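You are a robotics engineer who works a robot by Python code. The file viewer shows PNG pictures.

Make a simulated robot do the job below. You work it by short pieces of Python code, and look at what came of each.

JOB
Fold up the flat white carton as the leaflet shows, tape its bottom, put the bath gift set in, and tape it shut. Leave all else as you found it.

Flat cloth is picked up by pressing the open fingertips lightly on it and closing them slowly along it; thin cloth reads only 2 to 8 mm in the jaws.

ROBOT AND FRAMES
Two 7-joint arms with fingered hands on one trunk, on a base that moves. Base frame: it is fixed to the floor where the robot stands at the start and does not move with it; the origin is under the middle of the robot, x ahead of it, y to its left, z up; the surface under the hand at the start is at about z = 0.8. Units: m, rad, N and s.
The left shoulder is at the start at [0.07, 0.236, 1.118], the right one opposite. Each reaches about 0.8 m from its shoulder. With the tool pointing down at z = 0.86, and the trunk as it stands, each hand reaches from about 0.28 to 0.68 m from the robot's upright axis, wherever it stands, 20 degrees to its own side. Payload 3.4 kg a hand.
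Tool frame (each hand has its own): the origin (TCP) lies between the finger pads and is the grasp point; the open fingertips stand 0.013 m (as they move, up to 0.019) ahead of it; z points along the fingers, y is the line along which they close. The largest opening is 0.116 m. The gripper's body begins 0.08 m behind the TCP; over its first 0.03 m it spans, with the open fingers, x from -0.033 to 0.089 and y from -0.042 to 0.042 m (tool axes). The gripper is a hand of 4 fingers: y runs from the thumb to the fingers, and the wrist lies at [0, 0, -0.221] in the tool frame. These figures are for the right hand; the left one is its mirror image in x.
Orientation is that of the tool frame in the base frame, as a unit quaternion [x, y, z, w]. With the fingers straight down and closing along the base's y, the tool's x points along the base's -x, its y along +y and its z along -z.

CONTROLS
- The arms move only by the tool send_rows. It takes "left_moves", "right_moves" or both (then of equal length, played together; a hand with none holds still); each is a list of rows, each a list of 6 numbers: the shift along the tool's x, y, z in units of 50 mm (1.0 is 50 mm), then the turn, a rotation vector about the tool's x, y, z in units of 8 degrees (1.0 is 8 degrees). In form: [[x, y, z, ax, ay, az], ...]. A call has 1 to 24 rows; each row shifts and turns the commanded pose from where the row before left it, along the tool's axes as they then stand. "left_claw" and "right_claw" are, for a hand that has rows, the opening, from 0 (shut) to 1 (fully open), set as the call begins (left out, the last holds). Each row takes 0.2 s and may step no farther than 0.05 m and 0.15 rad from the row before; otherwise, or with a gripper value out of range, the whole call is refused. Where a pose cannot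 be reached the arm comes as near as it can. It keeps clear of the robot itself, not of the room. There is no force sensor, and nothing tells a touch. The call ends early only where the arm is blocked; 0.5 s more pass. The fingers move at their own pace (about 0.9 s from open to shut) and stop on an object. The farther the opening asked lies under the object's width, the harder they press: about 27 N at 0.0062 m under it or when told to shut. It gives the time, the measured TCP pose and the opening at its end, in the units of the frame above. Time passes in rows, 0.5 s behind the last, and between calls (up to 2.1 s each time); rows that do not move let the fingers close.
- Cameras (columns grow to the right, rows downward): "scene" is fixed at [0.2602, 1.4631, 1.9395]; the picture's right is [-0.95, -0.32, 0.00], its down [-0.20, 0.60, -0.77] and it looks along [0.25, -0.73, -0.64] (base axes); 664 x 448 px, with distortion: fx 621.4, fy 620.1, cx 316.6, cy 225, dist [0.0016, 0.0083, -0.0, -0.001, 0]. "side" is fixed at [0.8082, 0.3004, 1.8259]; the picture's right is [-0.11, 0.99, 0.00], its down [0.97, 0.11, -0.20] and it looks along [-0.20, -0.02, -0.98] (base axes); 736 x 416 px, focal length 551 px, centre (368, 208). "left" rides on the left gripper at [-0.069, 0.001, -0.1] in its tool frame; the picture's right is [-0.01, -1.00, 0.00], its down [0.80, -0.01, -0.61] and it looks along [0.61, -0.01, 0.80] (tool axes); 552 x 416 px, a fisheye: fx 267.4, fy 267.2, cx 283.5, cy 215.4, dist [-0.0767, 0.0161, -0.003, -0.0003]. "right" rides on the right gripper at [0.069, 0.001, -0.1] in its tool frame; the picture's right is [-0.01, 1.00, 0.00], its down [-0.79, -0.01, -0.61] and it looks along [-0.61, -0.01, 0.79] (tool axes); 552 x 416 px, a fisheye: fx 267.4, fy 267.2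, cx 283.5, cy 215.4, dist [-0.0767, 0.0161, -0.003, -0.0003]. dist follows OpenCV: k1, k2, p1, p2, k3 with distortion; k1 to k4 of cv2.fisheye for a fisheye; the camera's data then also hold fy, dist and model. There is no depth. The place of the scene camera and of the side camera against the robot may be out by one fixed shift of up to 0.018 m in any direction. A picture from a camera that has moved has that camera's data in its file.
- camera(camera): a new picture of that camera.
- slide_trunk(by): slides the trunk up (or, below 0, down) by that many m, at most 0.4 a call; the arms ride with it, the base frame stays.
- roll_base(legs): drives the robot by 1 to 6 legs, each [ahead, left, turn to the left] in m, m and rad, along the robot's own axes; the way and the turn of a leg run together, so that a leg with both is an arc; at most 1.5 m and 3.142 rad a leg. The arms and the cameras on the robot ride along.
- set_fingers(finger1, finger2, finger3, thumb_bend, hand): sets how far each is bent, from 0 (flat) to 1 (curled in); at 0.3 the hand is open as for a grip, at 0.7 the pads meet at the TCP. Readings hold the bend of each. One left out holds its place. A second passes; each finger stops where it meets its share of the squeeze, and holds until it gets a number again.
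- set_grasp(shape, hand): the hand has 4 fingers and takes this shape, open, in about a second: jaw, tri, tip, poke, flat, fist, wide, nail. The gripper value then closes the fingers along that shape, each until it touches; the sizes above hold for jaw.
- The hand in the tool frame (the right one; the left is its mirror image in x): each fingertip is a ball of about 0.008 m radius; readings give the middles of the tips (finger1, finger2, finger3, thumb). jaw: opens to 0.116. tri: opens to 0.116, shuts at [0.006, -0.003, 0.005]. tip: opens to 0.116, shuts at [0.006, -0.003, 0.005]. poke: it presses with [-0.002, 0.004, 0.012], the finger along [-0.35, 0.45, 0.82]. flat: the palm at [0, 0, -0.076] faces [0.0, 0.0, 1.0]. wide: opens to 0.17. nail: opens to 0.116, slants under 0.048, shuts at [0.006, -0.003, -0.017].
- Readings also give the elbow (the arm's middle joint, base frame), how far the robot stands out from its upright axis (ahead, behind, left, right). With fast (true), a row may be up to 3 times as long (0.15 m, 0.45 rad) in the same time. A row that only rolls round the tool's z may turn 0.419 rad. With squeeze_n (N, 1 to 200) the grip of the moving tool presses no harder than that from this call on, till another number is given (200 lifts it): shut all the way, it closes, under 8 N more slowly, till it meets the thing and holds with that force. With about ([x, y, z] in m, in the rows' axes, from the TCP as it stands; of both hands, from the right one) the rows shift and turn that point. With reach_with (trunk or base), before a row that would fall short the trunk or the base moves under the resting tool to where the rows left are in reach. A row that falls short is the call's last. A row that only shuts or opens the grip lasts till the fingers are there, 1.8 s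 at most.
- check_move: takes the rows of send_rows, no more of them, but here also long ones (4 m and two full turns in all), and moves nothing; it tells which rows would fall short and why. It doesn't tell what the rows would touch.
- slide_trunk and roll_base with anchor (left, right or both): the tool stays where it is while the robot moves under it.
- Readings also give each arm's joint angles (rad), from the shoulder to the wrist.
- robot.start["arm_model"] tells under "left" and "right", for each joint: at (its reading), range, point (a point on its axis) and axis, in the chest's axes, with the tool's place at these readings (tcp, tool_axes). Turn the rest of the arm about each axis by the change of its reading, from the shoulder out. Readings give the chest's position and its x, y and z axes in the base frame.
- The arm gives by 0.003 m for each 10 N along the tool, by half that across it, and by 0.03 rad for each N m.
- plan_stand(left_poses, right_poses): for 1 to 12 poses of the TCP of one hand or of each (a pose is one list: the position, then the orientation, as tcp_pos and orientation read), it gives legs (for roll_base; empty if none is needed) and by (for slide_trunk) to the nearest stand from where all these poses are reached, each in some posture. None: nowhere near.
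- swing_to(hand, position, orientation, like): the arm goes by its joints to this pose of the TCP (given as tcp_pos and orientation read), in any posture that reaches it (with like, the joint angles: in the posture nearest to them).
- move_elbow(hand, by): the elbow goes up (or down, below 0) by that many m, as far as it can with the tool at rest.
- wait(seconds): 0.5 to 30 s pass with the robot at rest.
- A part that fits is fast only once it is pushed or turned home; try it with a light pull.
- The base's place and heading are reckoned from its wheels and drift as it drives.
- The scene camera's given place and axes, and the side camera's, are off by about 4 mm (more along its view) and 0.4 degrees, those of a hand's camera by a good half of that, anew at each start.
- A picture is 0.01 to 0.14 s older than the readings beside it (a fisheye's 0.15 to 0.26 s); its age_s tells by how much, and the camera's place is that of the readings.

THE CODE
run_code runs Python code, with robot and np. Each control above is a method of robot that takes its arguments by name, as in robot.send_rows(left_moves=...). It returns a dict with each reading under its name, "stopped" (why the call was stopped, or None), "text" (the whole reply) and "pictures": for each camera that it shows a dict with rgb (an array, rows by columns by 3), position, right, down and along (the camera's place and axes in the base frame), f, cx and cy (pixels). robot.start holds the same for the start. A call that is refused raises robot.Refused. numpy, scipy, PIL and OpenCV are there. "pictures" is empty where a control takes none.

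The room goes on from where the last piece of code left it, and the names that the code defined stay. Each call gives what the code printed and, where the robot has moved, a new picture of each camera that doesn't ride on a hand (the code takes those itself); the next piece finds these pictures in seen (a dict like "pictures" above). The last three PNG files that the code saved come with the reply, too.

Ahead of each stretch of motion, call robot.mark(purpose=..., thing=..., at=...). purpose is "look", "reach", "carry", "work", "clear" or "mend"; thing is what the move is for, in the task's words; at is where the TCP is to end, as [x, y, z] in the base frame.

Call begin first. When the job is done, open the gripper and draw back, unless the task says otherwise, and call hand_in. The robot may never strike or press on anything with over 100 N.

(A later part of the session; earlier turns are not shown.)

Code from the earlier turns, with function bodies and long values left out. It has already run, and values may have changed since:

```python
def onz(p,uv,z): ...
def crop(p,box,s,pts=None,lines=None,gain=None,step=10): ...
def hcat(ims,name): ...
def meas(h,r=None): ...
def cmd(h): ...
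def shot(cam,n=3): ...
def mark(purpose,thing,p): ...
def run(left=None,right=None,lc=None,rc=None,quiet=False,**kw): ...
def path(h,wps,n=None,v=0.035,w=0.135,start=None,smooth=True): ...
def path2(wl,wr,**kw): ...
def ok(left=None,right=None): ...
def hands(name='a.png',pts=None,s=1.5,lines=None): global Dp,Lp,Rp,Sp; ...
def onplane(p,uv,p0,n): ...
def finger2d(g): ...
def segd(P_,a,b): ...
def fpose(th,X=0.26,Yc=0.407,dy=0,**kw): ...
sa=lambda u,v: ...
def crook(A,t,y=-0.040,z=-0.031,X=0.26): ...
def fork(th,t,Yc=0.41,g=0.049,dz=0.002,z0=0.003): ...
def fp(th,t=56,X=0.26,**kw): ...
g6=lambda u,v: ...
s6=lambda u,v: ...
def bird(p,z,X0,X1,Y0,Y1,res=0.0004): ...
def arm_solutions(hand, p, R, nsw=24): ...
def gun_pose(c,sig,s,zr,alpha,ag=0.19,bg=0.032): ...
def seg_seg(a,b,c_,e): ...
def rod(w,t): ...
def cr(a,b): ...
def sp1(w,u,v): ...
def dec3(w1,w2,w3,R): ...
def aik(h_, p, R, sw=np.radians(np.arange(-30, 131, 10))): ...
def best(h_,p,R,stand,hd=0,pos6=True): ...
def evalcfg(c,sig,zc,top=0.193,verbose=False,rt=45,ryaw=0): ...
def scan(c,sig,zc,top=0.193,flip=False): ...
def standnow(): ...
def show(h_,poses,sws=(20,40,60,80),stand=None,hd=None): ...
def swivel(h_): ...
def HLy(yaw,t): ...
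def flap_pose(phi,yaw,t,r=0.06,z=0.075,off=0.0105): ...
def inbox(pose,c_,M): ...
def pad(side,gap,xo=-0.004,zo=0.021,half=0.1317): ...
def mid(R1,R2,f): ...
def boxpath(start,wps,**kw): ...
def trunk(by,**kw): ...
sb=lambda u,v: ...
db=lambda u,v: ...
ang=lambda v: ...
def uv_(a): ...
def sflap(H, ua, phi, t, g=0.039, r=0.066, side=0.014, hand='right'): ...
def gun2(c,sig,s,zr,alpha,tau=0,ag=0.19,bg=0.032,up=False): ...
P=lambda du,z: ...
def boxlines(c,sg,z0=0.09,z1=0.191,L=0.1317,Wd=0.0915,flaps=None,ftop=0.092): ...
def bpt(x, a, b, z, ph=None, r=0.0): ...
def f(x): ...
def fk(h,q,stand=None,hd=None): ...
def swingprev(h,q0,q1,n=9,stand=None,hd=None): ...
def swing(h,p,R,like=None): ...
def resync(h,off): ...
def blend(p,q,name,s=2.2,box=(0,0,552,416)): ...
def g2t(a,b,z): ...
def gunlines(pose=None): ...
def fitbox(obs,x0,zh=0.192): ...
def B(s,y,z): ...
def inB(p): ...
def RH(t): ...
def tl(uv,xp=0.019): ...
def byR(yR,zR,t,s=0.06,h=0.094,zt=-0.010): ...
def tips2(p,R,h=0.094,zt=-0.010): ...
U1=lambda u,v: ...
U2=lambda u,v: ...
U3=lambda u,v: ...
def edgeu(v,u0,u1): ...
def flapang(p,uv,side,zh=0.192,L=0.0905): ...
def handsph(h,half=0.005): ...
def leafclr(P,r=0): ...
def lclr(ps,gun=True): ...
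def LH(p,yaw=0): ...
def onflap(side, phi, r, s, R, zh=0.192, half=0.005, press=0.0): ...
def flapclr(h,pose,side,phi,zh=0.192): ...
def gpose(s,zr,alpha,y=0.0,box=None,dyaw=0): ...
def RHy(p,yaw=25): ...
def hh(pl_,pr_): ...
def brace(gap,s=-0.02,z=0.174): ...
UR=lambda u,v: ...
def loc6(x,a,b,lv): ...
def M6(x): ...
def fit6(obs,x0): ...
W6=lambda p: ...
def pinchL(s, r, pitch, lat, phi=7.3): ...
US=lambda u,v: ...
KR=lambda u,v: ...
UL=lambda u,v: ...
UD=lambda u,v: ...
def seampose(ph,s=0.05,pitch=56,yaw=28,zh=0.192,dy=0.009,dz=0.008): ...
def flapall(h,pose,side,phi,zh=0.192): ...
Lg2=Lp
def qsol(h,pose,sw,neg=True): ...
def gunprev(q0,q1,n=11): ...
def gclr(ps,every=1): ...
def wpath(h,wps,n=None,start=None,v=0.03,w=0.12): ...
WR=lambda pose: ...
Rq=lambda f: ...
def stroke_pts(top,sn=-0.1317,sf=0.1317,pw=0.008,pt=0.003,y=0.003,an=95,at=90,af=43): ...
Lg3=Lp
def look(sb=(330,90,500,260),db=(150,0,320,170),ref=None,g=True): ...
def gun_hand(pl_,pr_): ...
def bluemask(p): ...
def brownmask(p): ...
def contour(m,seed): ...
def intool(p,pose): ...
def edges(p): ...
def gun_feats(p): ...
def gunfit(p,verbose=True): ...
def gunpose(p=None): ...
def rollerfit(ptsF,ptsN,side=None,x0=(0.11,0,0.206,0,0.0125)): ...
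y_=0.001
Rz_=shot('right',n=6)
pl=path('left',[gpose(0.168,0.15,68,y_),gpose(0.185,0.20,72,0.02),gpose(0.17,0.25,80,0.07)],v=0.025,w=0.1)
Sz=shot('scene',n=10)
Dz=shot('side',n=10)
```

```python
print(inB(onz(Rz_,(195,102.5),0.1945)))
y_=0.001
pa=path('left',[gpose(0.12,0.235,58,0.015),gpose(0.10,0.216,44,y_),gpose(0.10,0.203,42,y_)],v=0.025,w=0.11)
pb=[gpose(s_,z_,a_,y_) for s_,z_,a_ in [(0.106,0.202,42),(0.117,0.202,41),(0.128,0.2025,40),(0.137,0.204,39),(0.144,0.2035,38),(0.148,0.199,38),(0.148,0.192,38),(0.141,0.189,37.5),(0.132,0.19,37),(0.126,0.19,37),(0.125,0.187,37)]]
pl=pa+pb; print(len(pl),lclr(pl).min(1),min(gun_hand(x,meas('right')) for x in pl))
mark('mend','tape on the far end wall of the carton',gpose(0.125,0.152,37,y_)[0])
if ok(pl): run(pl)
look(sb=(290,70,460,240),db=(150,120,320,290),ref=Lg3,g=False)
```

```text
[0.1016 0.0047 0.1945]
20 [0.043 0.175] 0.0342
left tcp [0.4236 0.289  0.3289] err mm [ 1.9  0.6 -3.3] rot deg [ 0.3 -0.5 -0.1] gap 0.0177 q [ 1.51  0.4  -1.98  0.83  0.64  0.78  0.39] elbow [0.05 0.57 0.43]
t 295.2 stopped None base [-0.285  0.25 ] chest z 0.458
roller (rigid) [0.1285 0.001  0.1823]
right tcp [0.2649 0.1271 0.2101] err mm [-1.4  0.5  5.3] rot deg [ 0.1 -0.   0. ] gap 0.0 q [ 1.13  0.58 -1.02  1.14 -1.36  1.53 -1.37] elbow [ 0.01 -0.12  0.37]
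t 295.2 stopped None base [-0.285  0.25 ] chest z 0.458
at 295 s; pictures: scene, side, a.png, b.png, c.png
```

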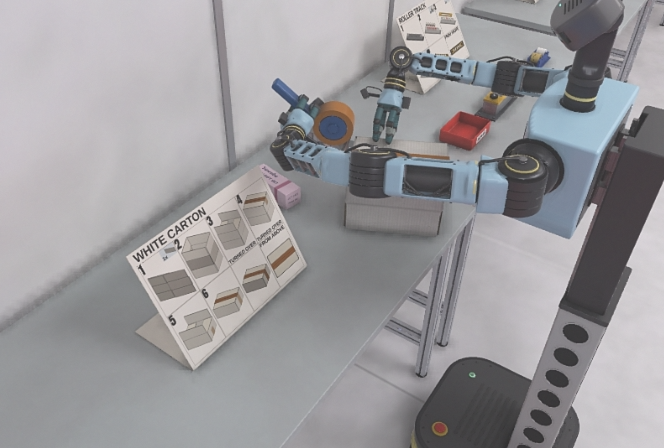

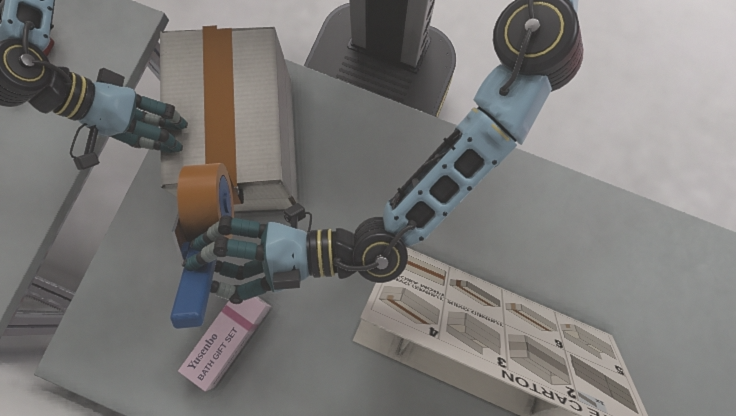

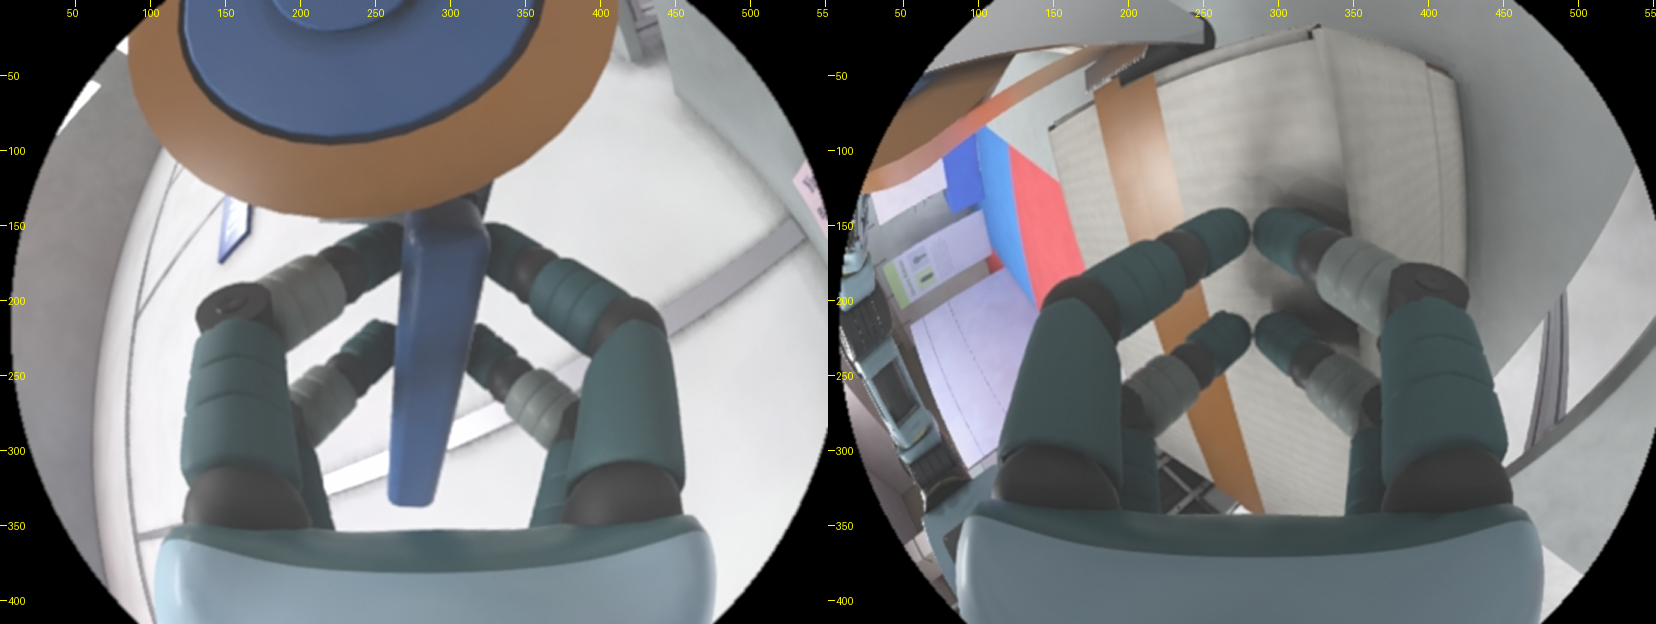

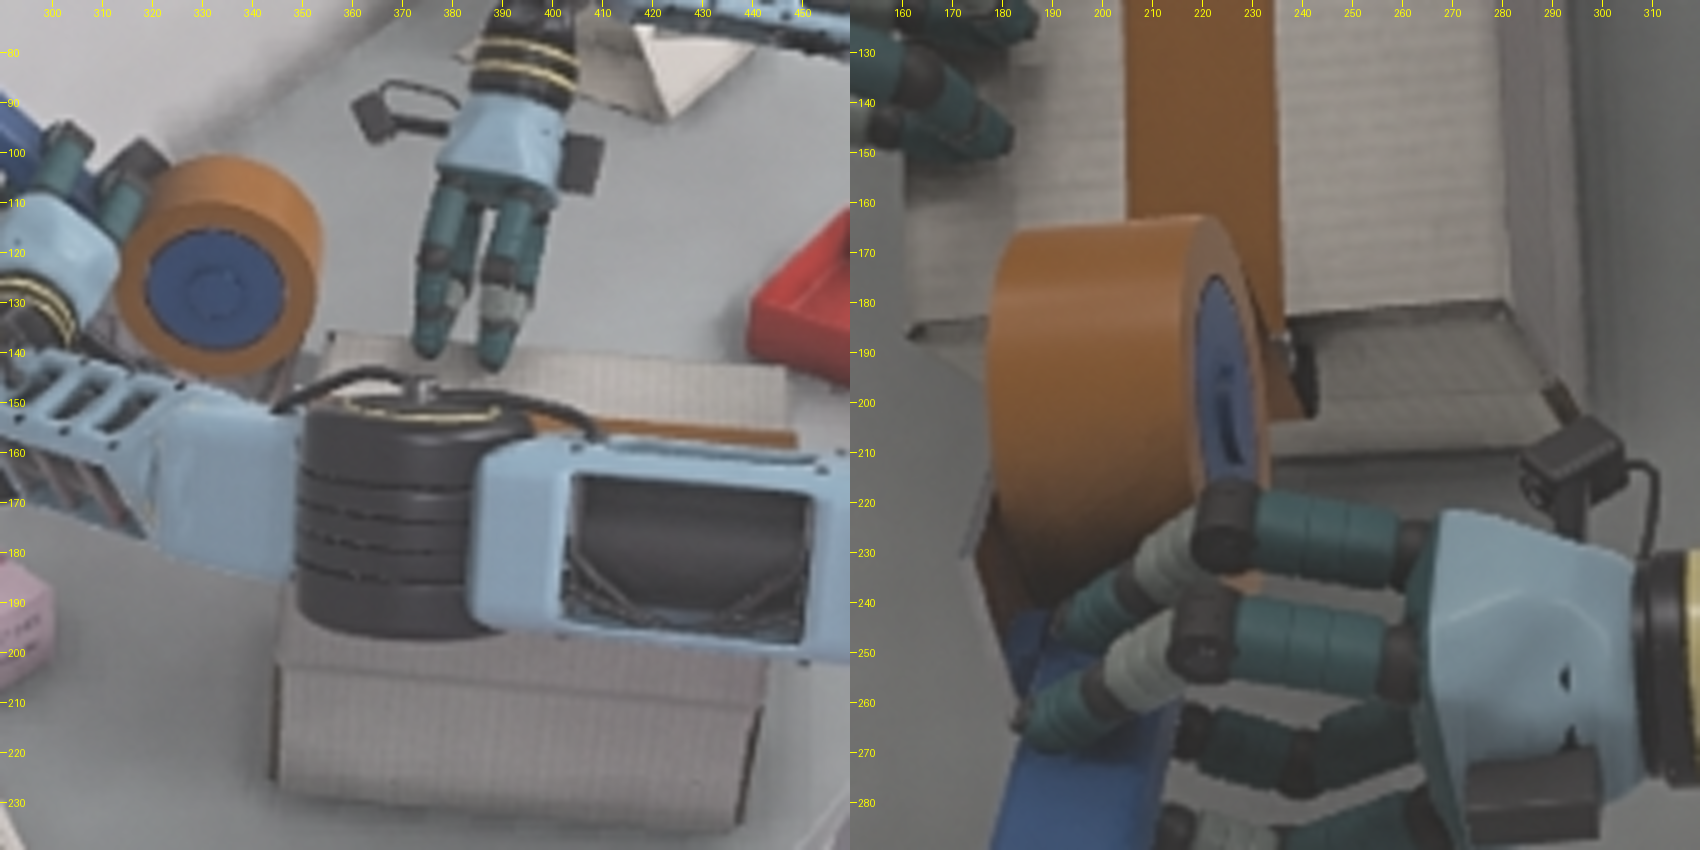

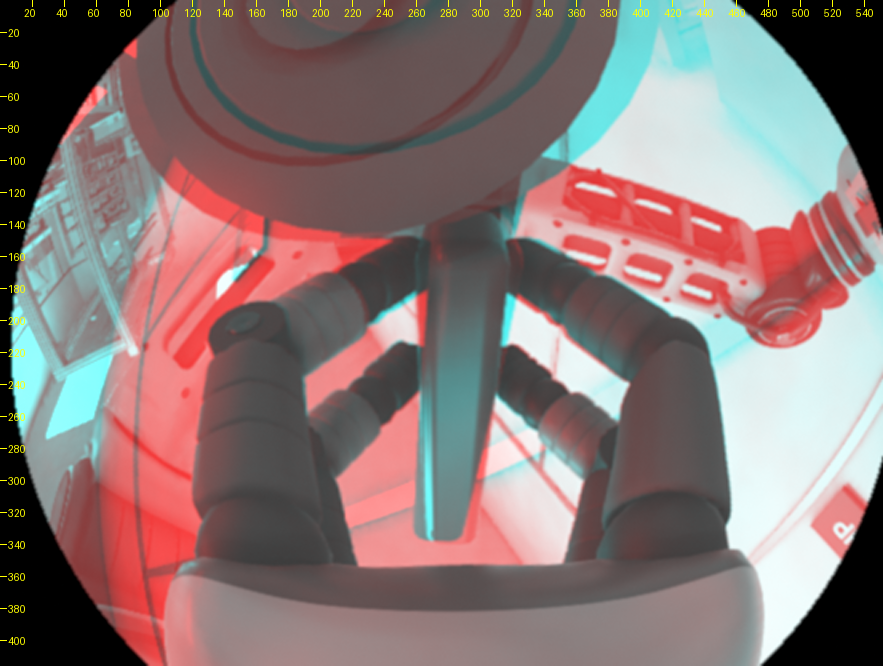

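```python
pl=[gpose(s_,z_,a_,y_) for s_,z_,a_ in [(0.119,0.194,36.5),(0.114,0.198,36),(0.113,0.194,36),(0.113,0.185,36),(0.113,0.175,36),(0.113,0.166,36),(0.113,0.161,36),(0.113,0.16,36)]]
print(lclr(pl).min(1))
if ok(pl): run(pl)
look(sb=(290,70,460,240),db=(150,120,320,290),g=False)
Rz_=shot('right',n=6); Dz=shot('side',n=6)
hcat([crop(Rz_,(130,0,310,130),5.5,gain=True),crop(Dz,(215,170,275,230),12,gain=True)],'c.png')
```

```text
[0.049 0.148]
left tcp [0.4142 0.286  0.2999] err mm [ 0.9  1.8 -2.9] rot deg [ 0.8 -0.9  0.1] gap 0.0185 q [ 1.45  0.4  -1.95  0.85  0.64  0.77  0.34] elbow [0.04 0.57 0.42]
t 297.5 stopped None base [-0.286  0.25 ] chest z 0.458
roller (rigid) [0.1177 0.0027 0.1542]
right tcp [0.2649 0.1273 0.2099] err mm [-1.5  0.8  5.1] rot deg [ 0.1 -0.1 -0.1] gap 0.0 q [ 1.12  0.59 -1.02  1.15 -1.36  1.53 -1.36] elbow [ 0.01 -0.11  0.37]
t 297.5 stopped None base [-0.286  0.25 ] chest z 0.458
at 297 s; pictures: scene, side, a.png, b.png, c.png
```

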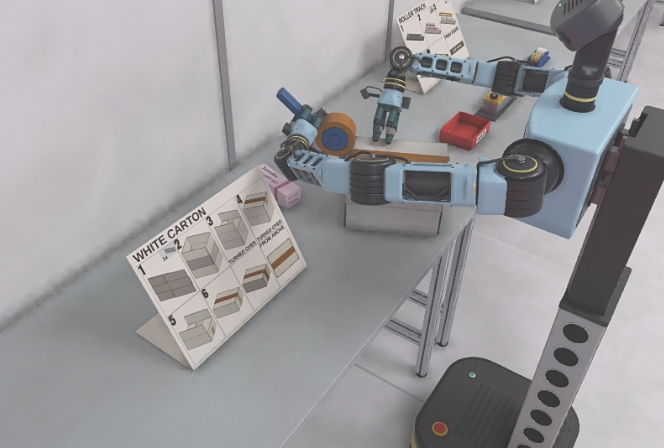

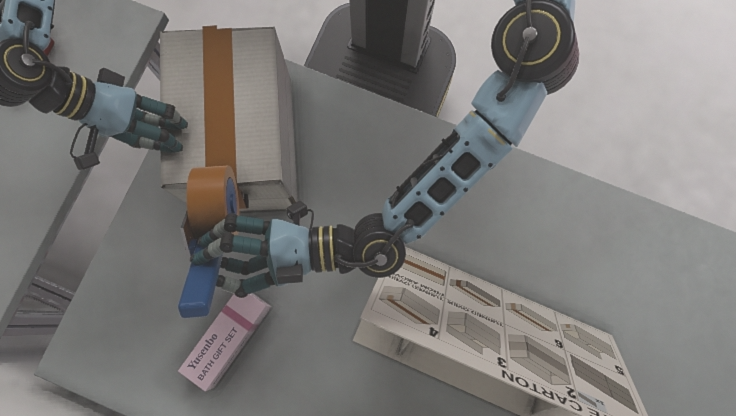

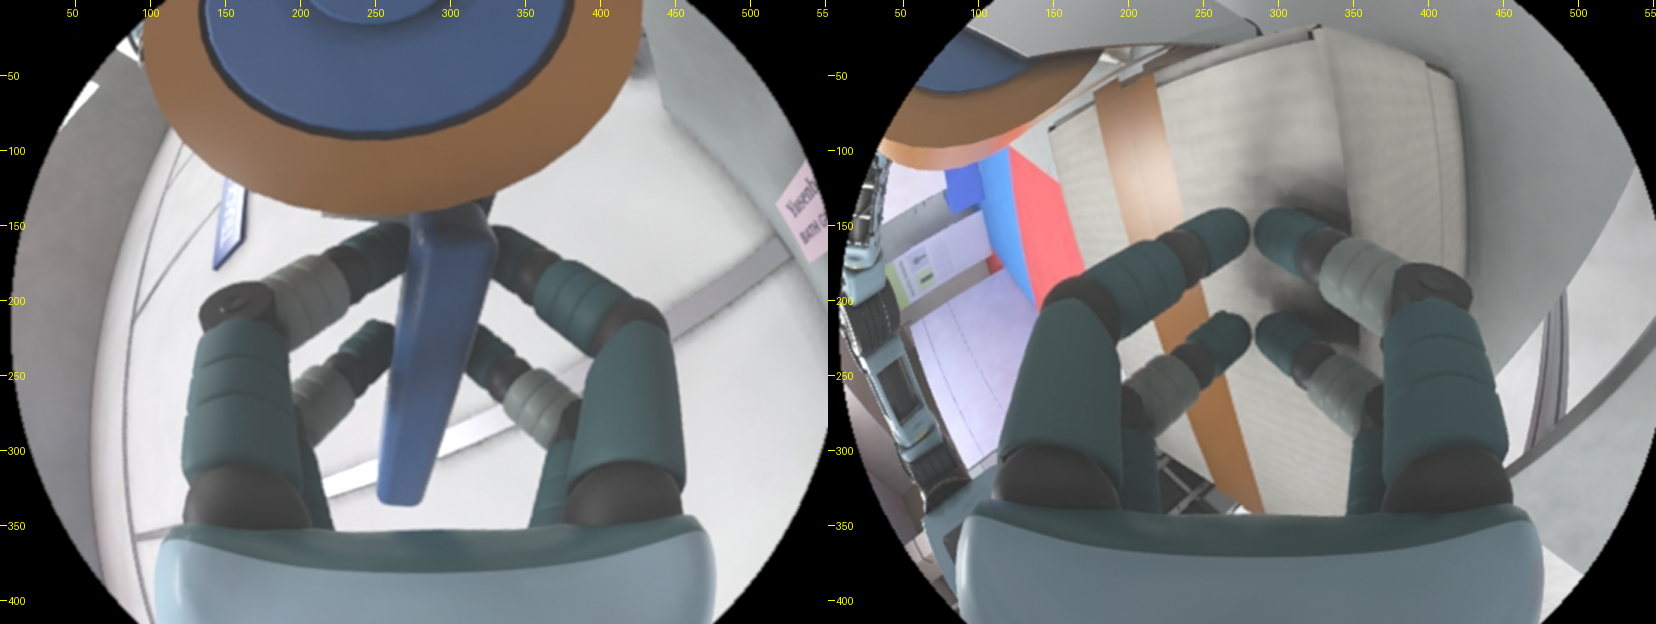

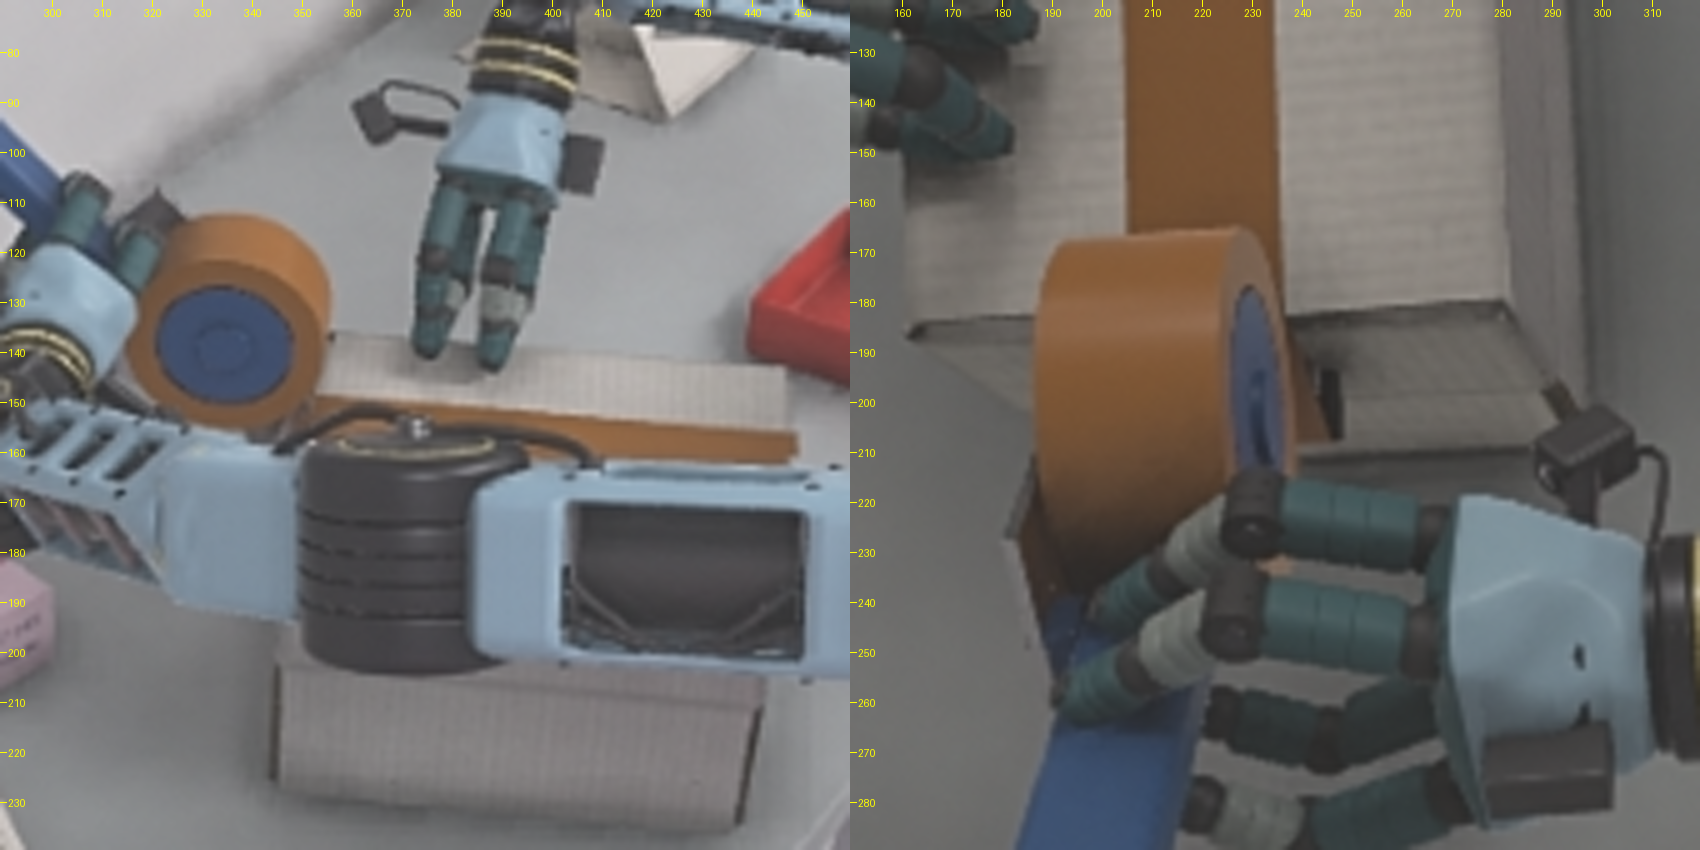

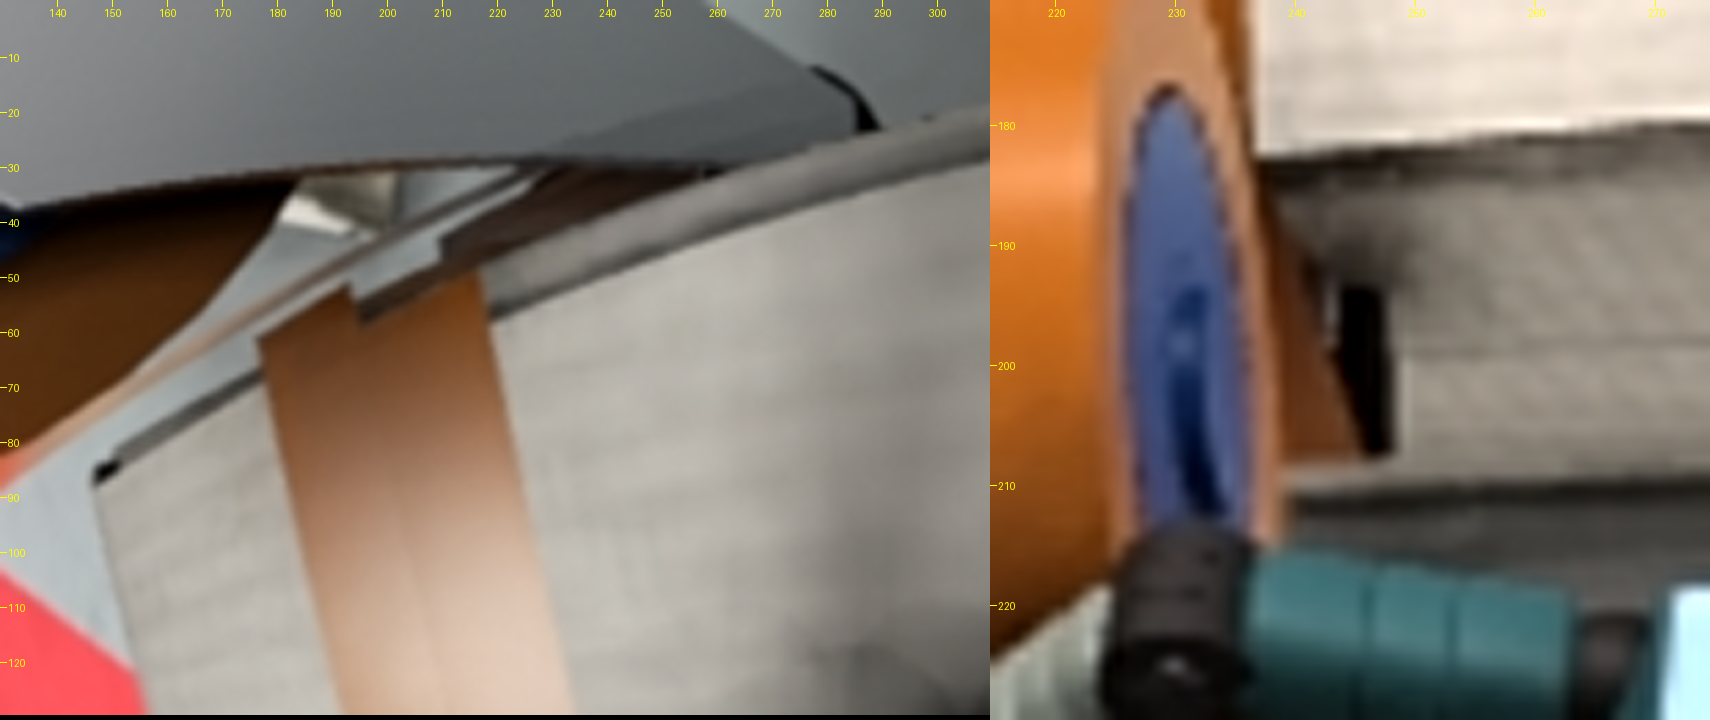

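```python
p,R=cmd('left'); R31=gpose(0,0,31)[1]; R33=gpose(0,0,33.5)[1]
pl=[(p+[0,0,0.002],R33),(p+[0,0,0.008],R31),(p+[0,0,0.018],R31),(p+[0,0,0.028],R31),(p+[0,0,0.032],R31),(p+[0,0,0.032],R31),(p+[0,0,0.026],R31),(p+[0,0,0.016],R31),(p+[0,0,0.008],R31),(p+[0,0,0.005],R31)]
if ok(pl): run(pl)
look(sb=(290,70,460,240),db=(150,120,320,290),g=False)
Rz_=shot('right',n=6); Dz=shot('side',n=6)
hcat([crop(Rz_,(130,0,310,130),5.5,gain=True),crop(Dz,(215,170,275,230),12,gain=True)],'c.png')
```

```text
left tcp [0.4166 0.2863 0.3062] err mm [ 3.4  2.1 -1.6] rot deg [ 0.9 -1.7  0.6] gap 0.0193 q [ 1.45  0.41 -1.94  0.86  0.63  0.76  0.42] elbow [0.04 0.57 0.42]
t 300.1 stopped None base [-0.286  0.25 ] chest z 0.456
roller (rigid) [0.1095 0.     0.1711]
right tcp [0.2649 0.1268 0.21  ] err mm [-1.5  0.3  5.2] rot deg [ 0.   0.  -0.1] gap 0.0 q [ 1.13  0.59 -1.02  1.15 -1.36  1.53 -1.36] elbow [ 0.01 -0.11  0.37]
t 300.1 stopped None base [-0.286  0.25 ] chest z 0.456
at 300 s; pictures: scene, side, a.png, b.png, c.png
```

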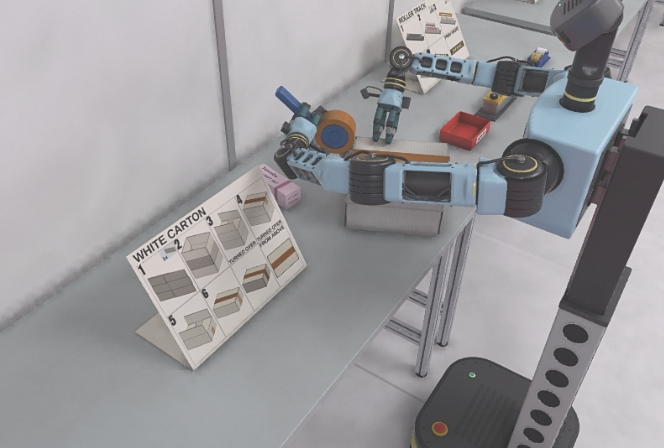

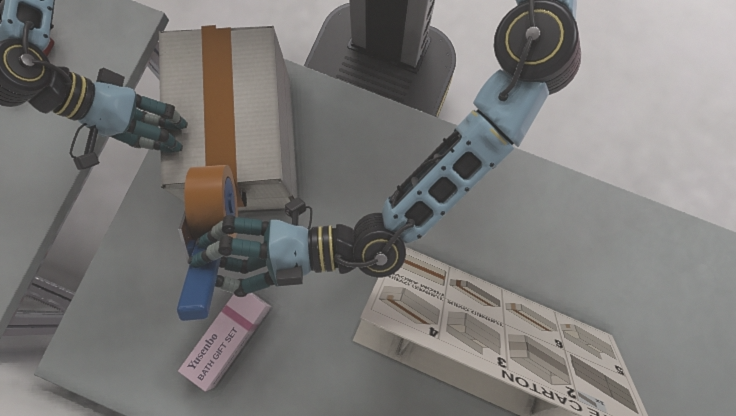

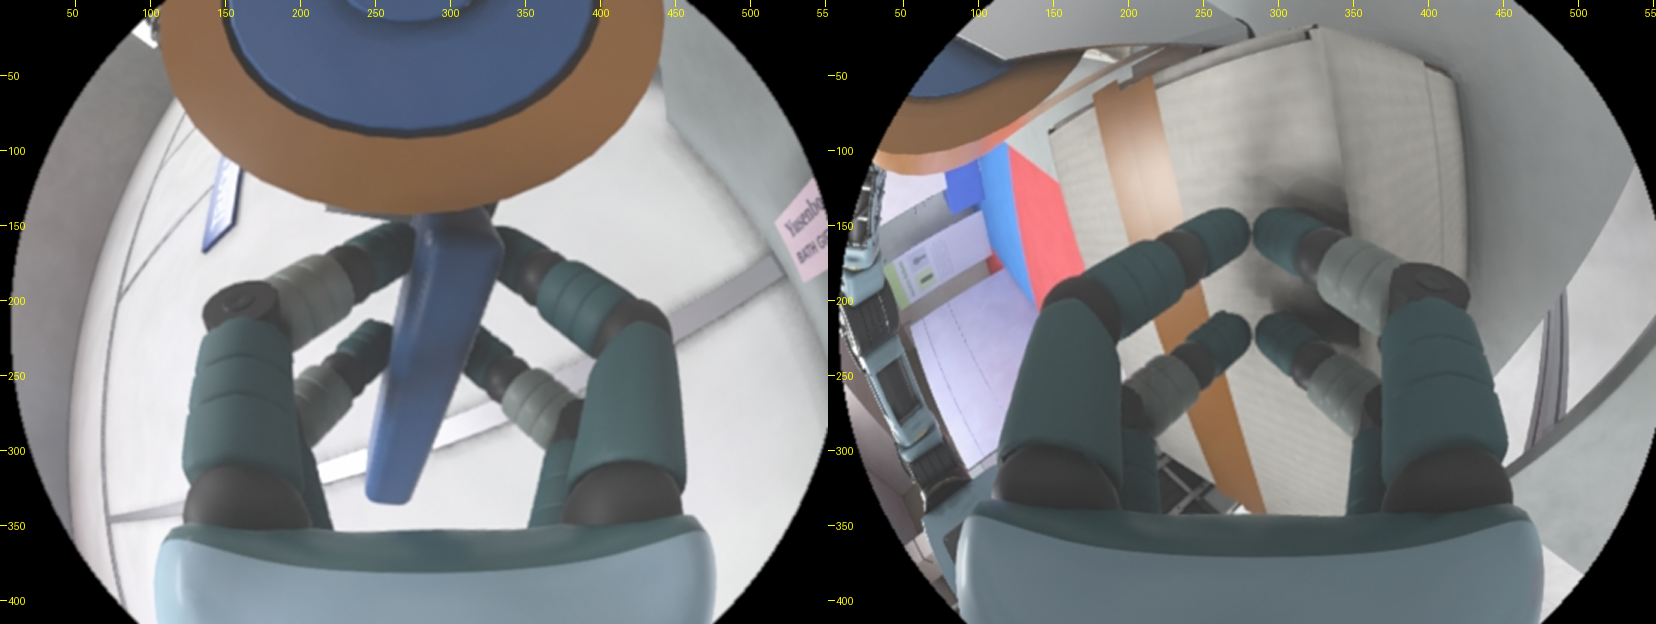

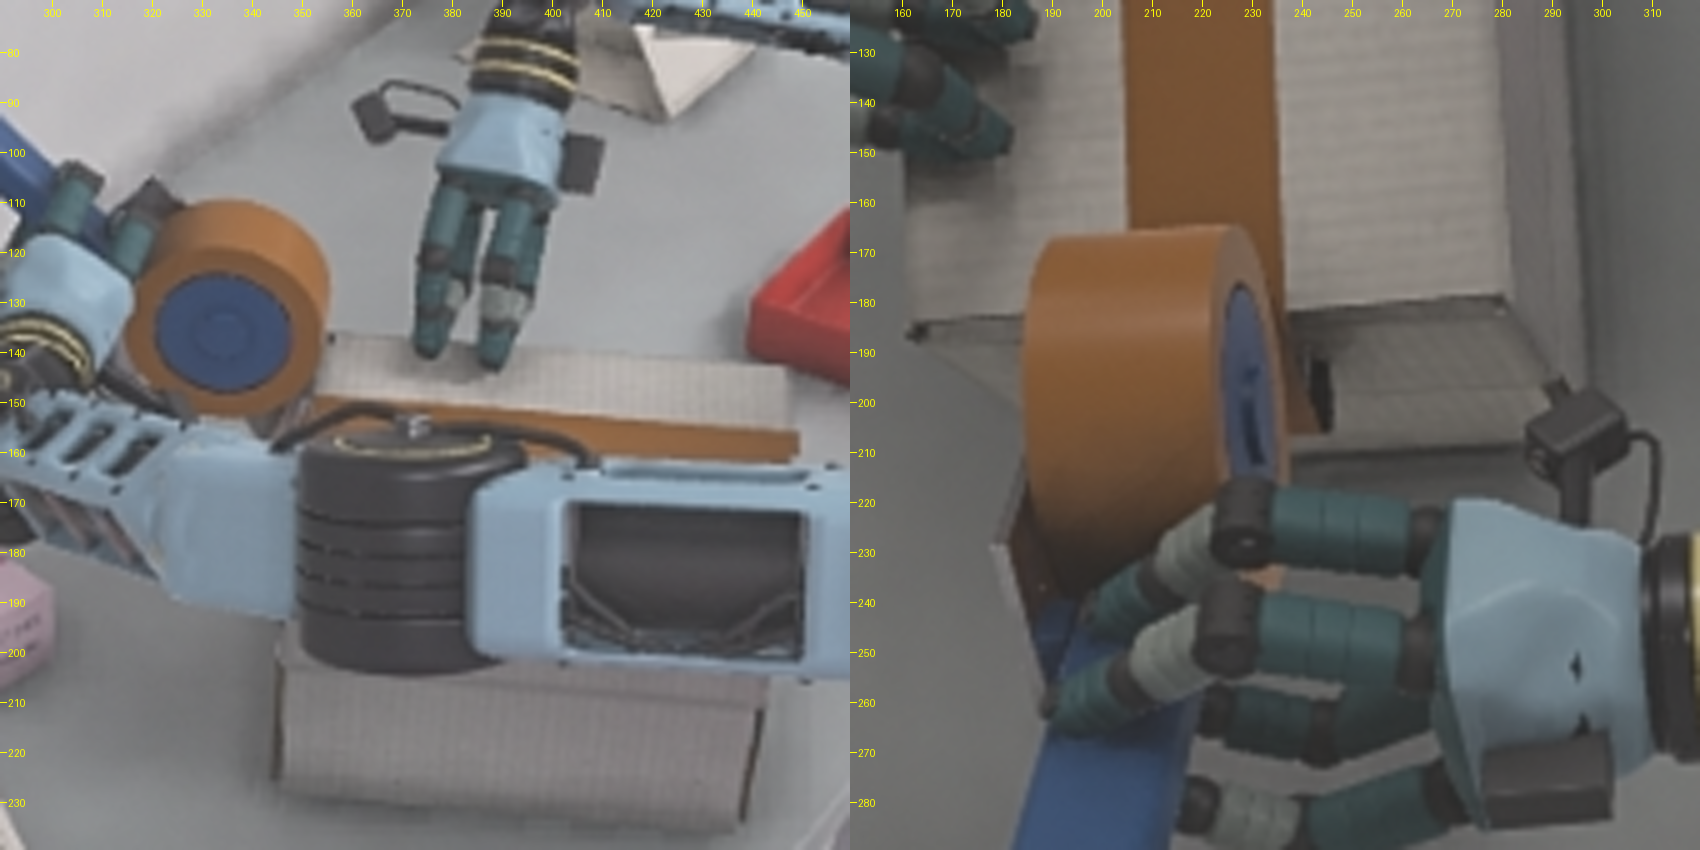

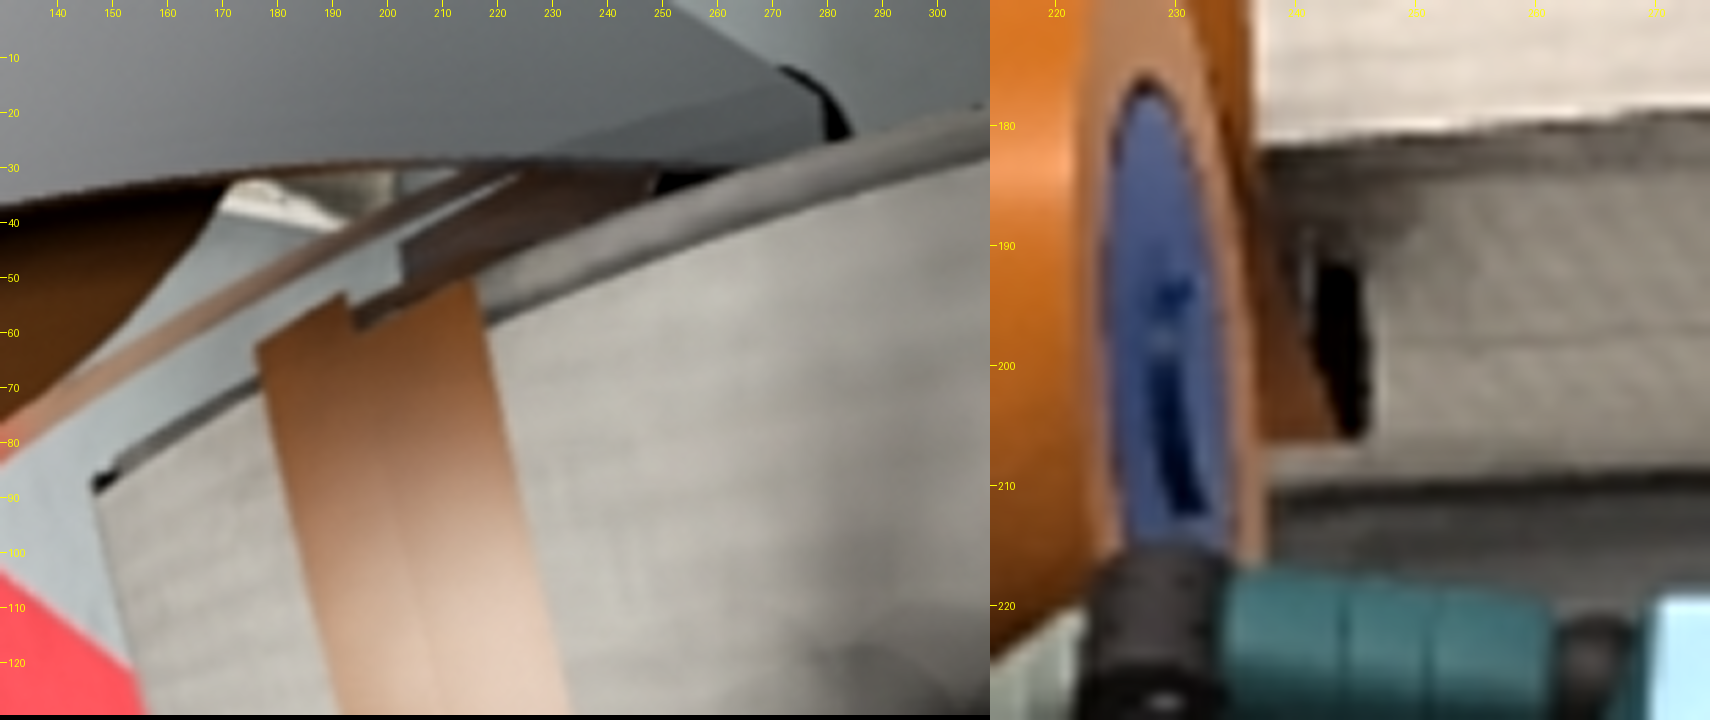

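```python
pl=path('left',[gpose(0.134,0.146,43,y_),gpose(0.141,0.143,62,y_),gpose(0.168,0.155,66,y_),gpose(0.18,0.21,72,0.03),gpose(0.13,0.26,82,0.13)],v=0.027,w=0.11); print(len(pl),lclr(pl).min(1),min(gun_hand(x,meas('right')) for x in pl)); gclr(pl[-8:])
mark('clear','tape dispenser',pl[-1][0])
if ok(pl): run(pl)
look(sb=(290,70,460,240),db=(150,120,320,290),ref=Lg3,g=False)
```

```text
16 [0.048 0.126] 0.0261
[0.367 0.286 0.398] rol [0.339 0.269 0.202] zmin 0.190 xmin 0.259 box 0.036 leaf 0.199 wr [0.27 0.48 0.4 ] D 0.485
[0.355 0.295 0.415] rol [0.334 0.281 0.217] zmin 0.205 xmin 0.250 box 0.041 leaf 0.189 wr [0.26 0.49 0.41] D 0.471
[0.339 0.305 0.429] rol [0.323 0.294 0.23 ] zmin 0.219 xmin 0.236 box 0.045 leaf 0.181 wr [0.24 0.5  0.43] D 0.454
[0.318 0.314 0.441] rol [0.309 0.306 0.242] zmin 0.231 xmin 0.219 box 0.049 leaf 0.177 wr [0.22 0.51 0.44] D 0.434
[0.294 0.324 0.451] rol [0.29  0.319 0.252] zmin 0.240 xmin 0.197 box 0.052 leaf 0.176 wr [0.19 0.52 0.45] D 0.410
[0.266 0.334 0.457] rol [0.268 0.332 0.258] zmin 0.246 xmin 0.171 box 0.053 leaf 0.179 wr [0.17 0.53 0.46] D 0.383
[0.247 0.34  0.459] rol [0.253 0.339 0.26 ] zmin 0.248 xmin 0.154 box 0.054 leaf 0.183 wr [0.15 0.54 0.46] D 0.365
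[0.241 0.342 0.459] rol [0.248 0.342 0.26 ] zmin 0.248 xmin 0.148 box 0.055 leaf 0.185 wr [0.14 0.54 0.46] D 0.359
left tcp [0.2416 0.3425 0.4557] err mm [ 0.8  0.7 -3.5] rot deg [-0.2  1.1  0.3] gap 0.0188 q [ 1.89  1.19 -1.92  2.01  0.36  0.33 -0.13] elbow [-0.09  0.73  0.48]
t 304.0 stopped None base [-0.286  0.25 ] chest z 0.456
roller (rigid) [0.1274 0.1315 0.2564]
right tcp [0.2647 0.1274 0.2103] err mm [-1.6  0.9  5.5] rot deg [-0.1 -0.  -0.1] gap 0.0 q [ 1.13  0.58 -1.02  1.13 -1.36  1.53 -1.37] elbow [ 0.01 -0.11  0.36]
t 304.0 stopped None base [-0.286  0.25 ] chest z 0.456
at 304 s; pictures: scene, side, a.png, b.png, c.png
```

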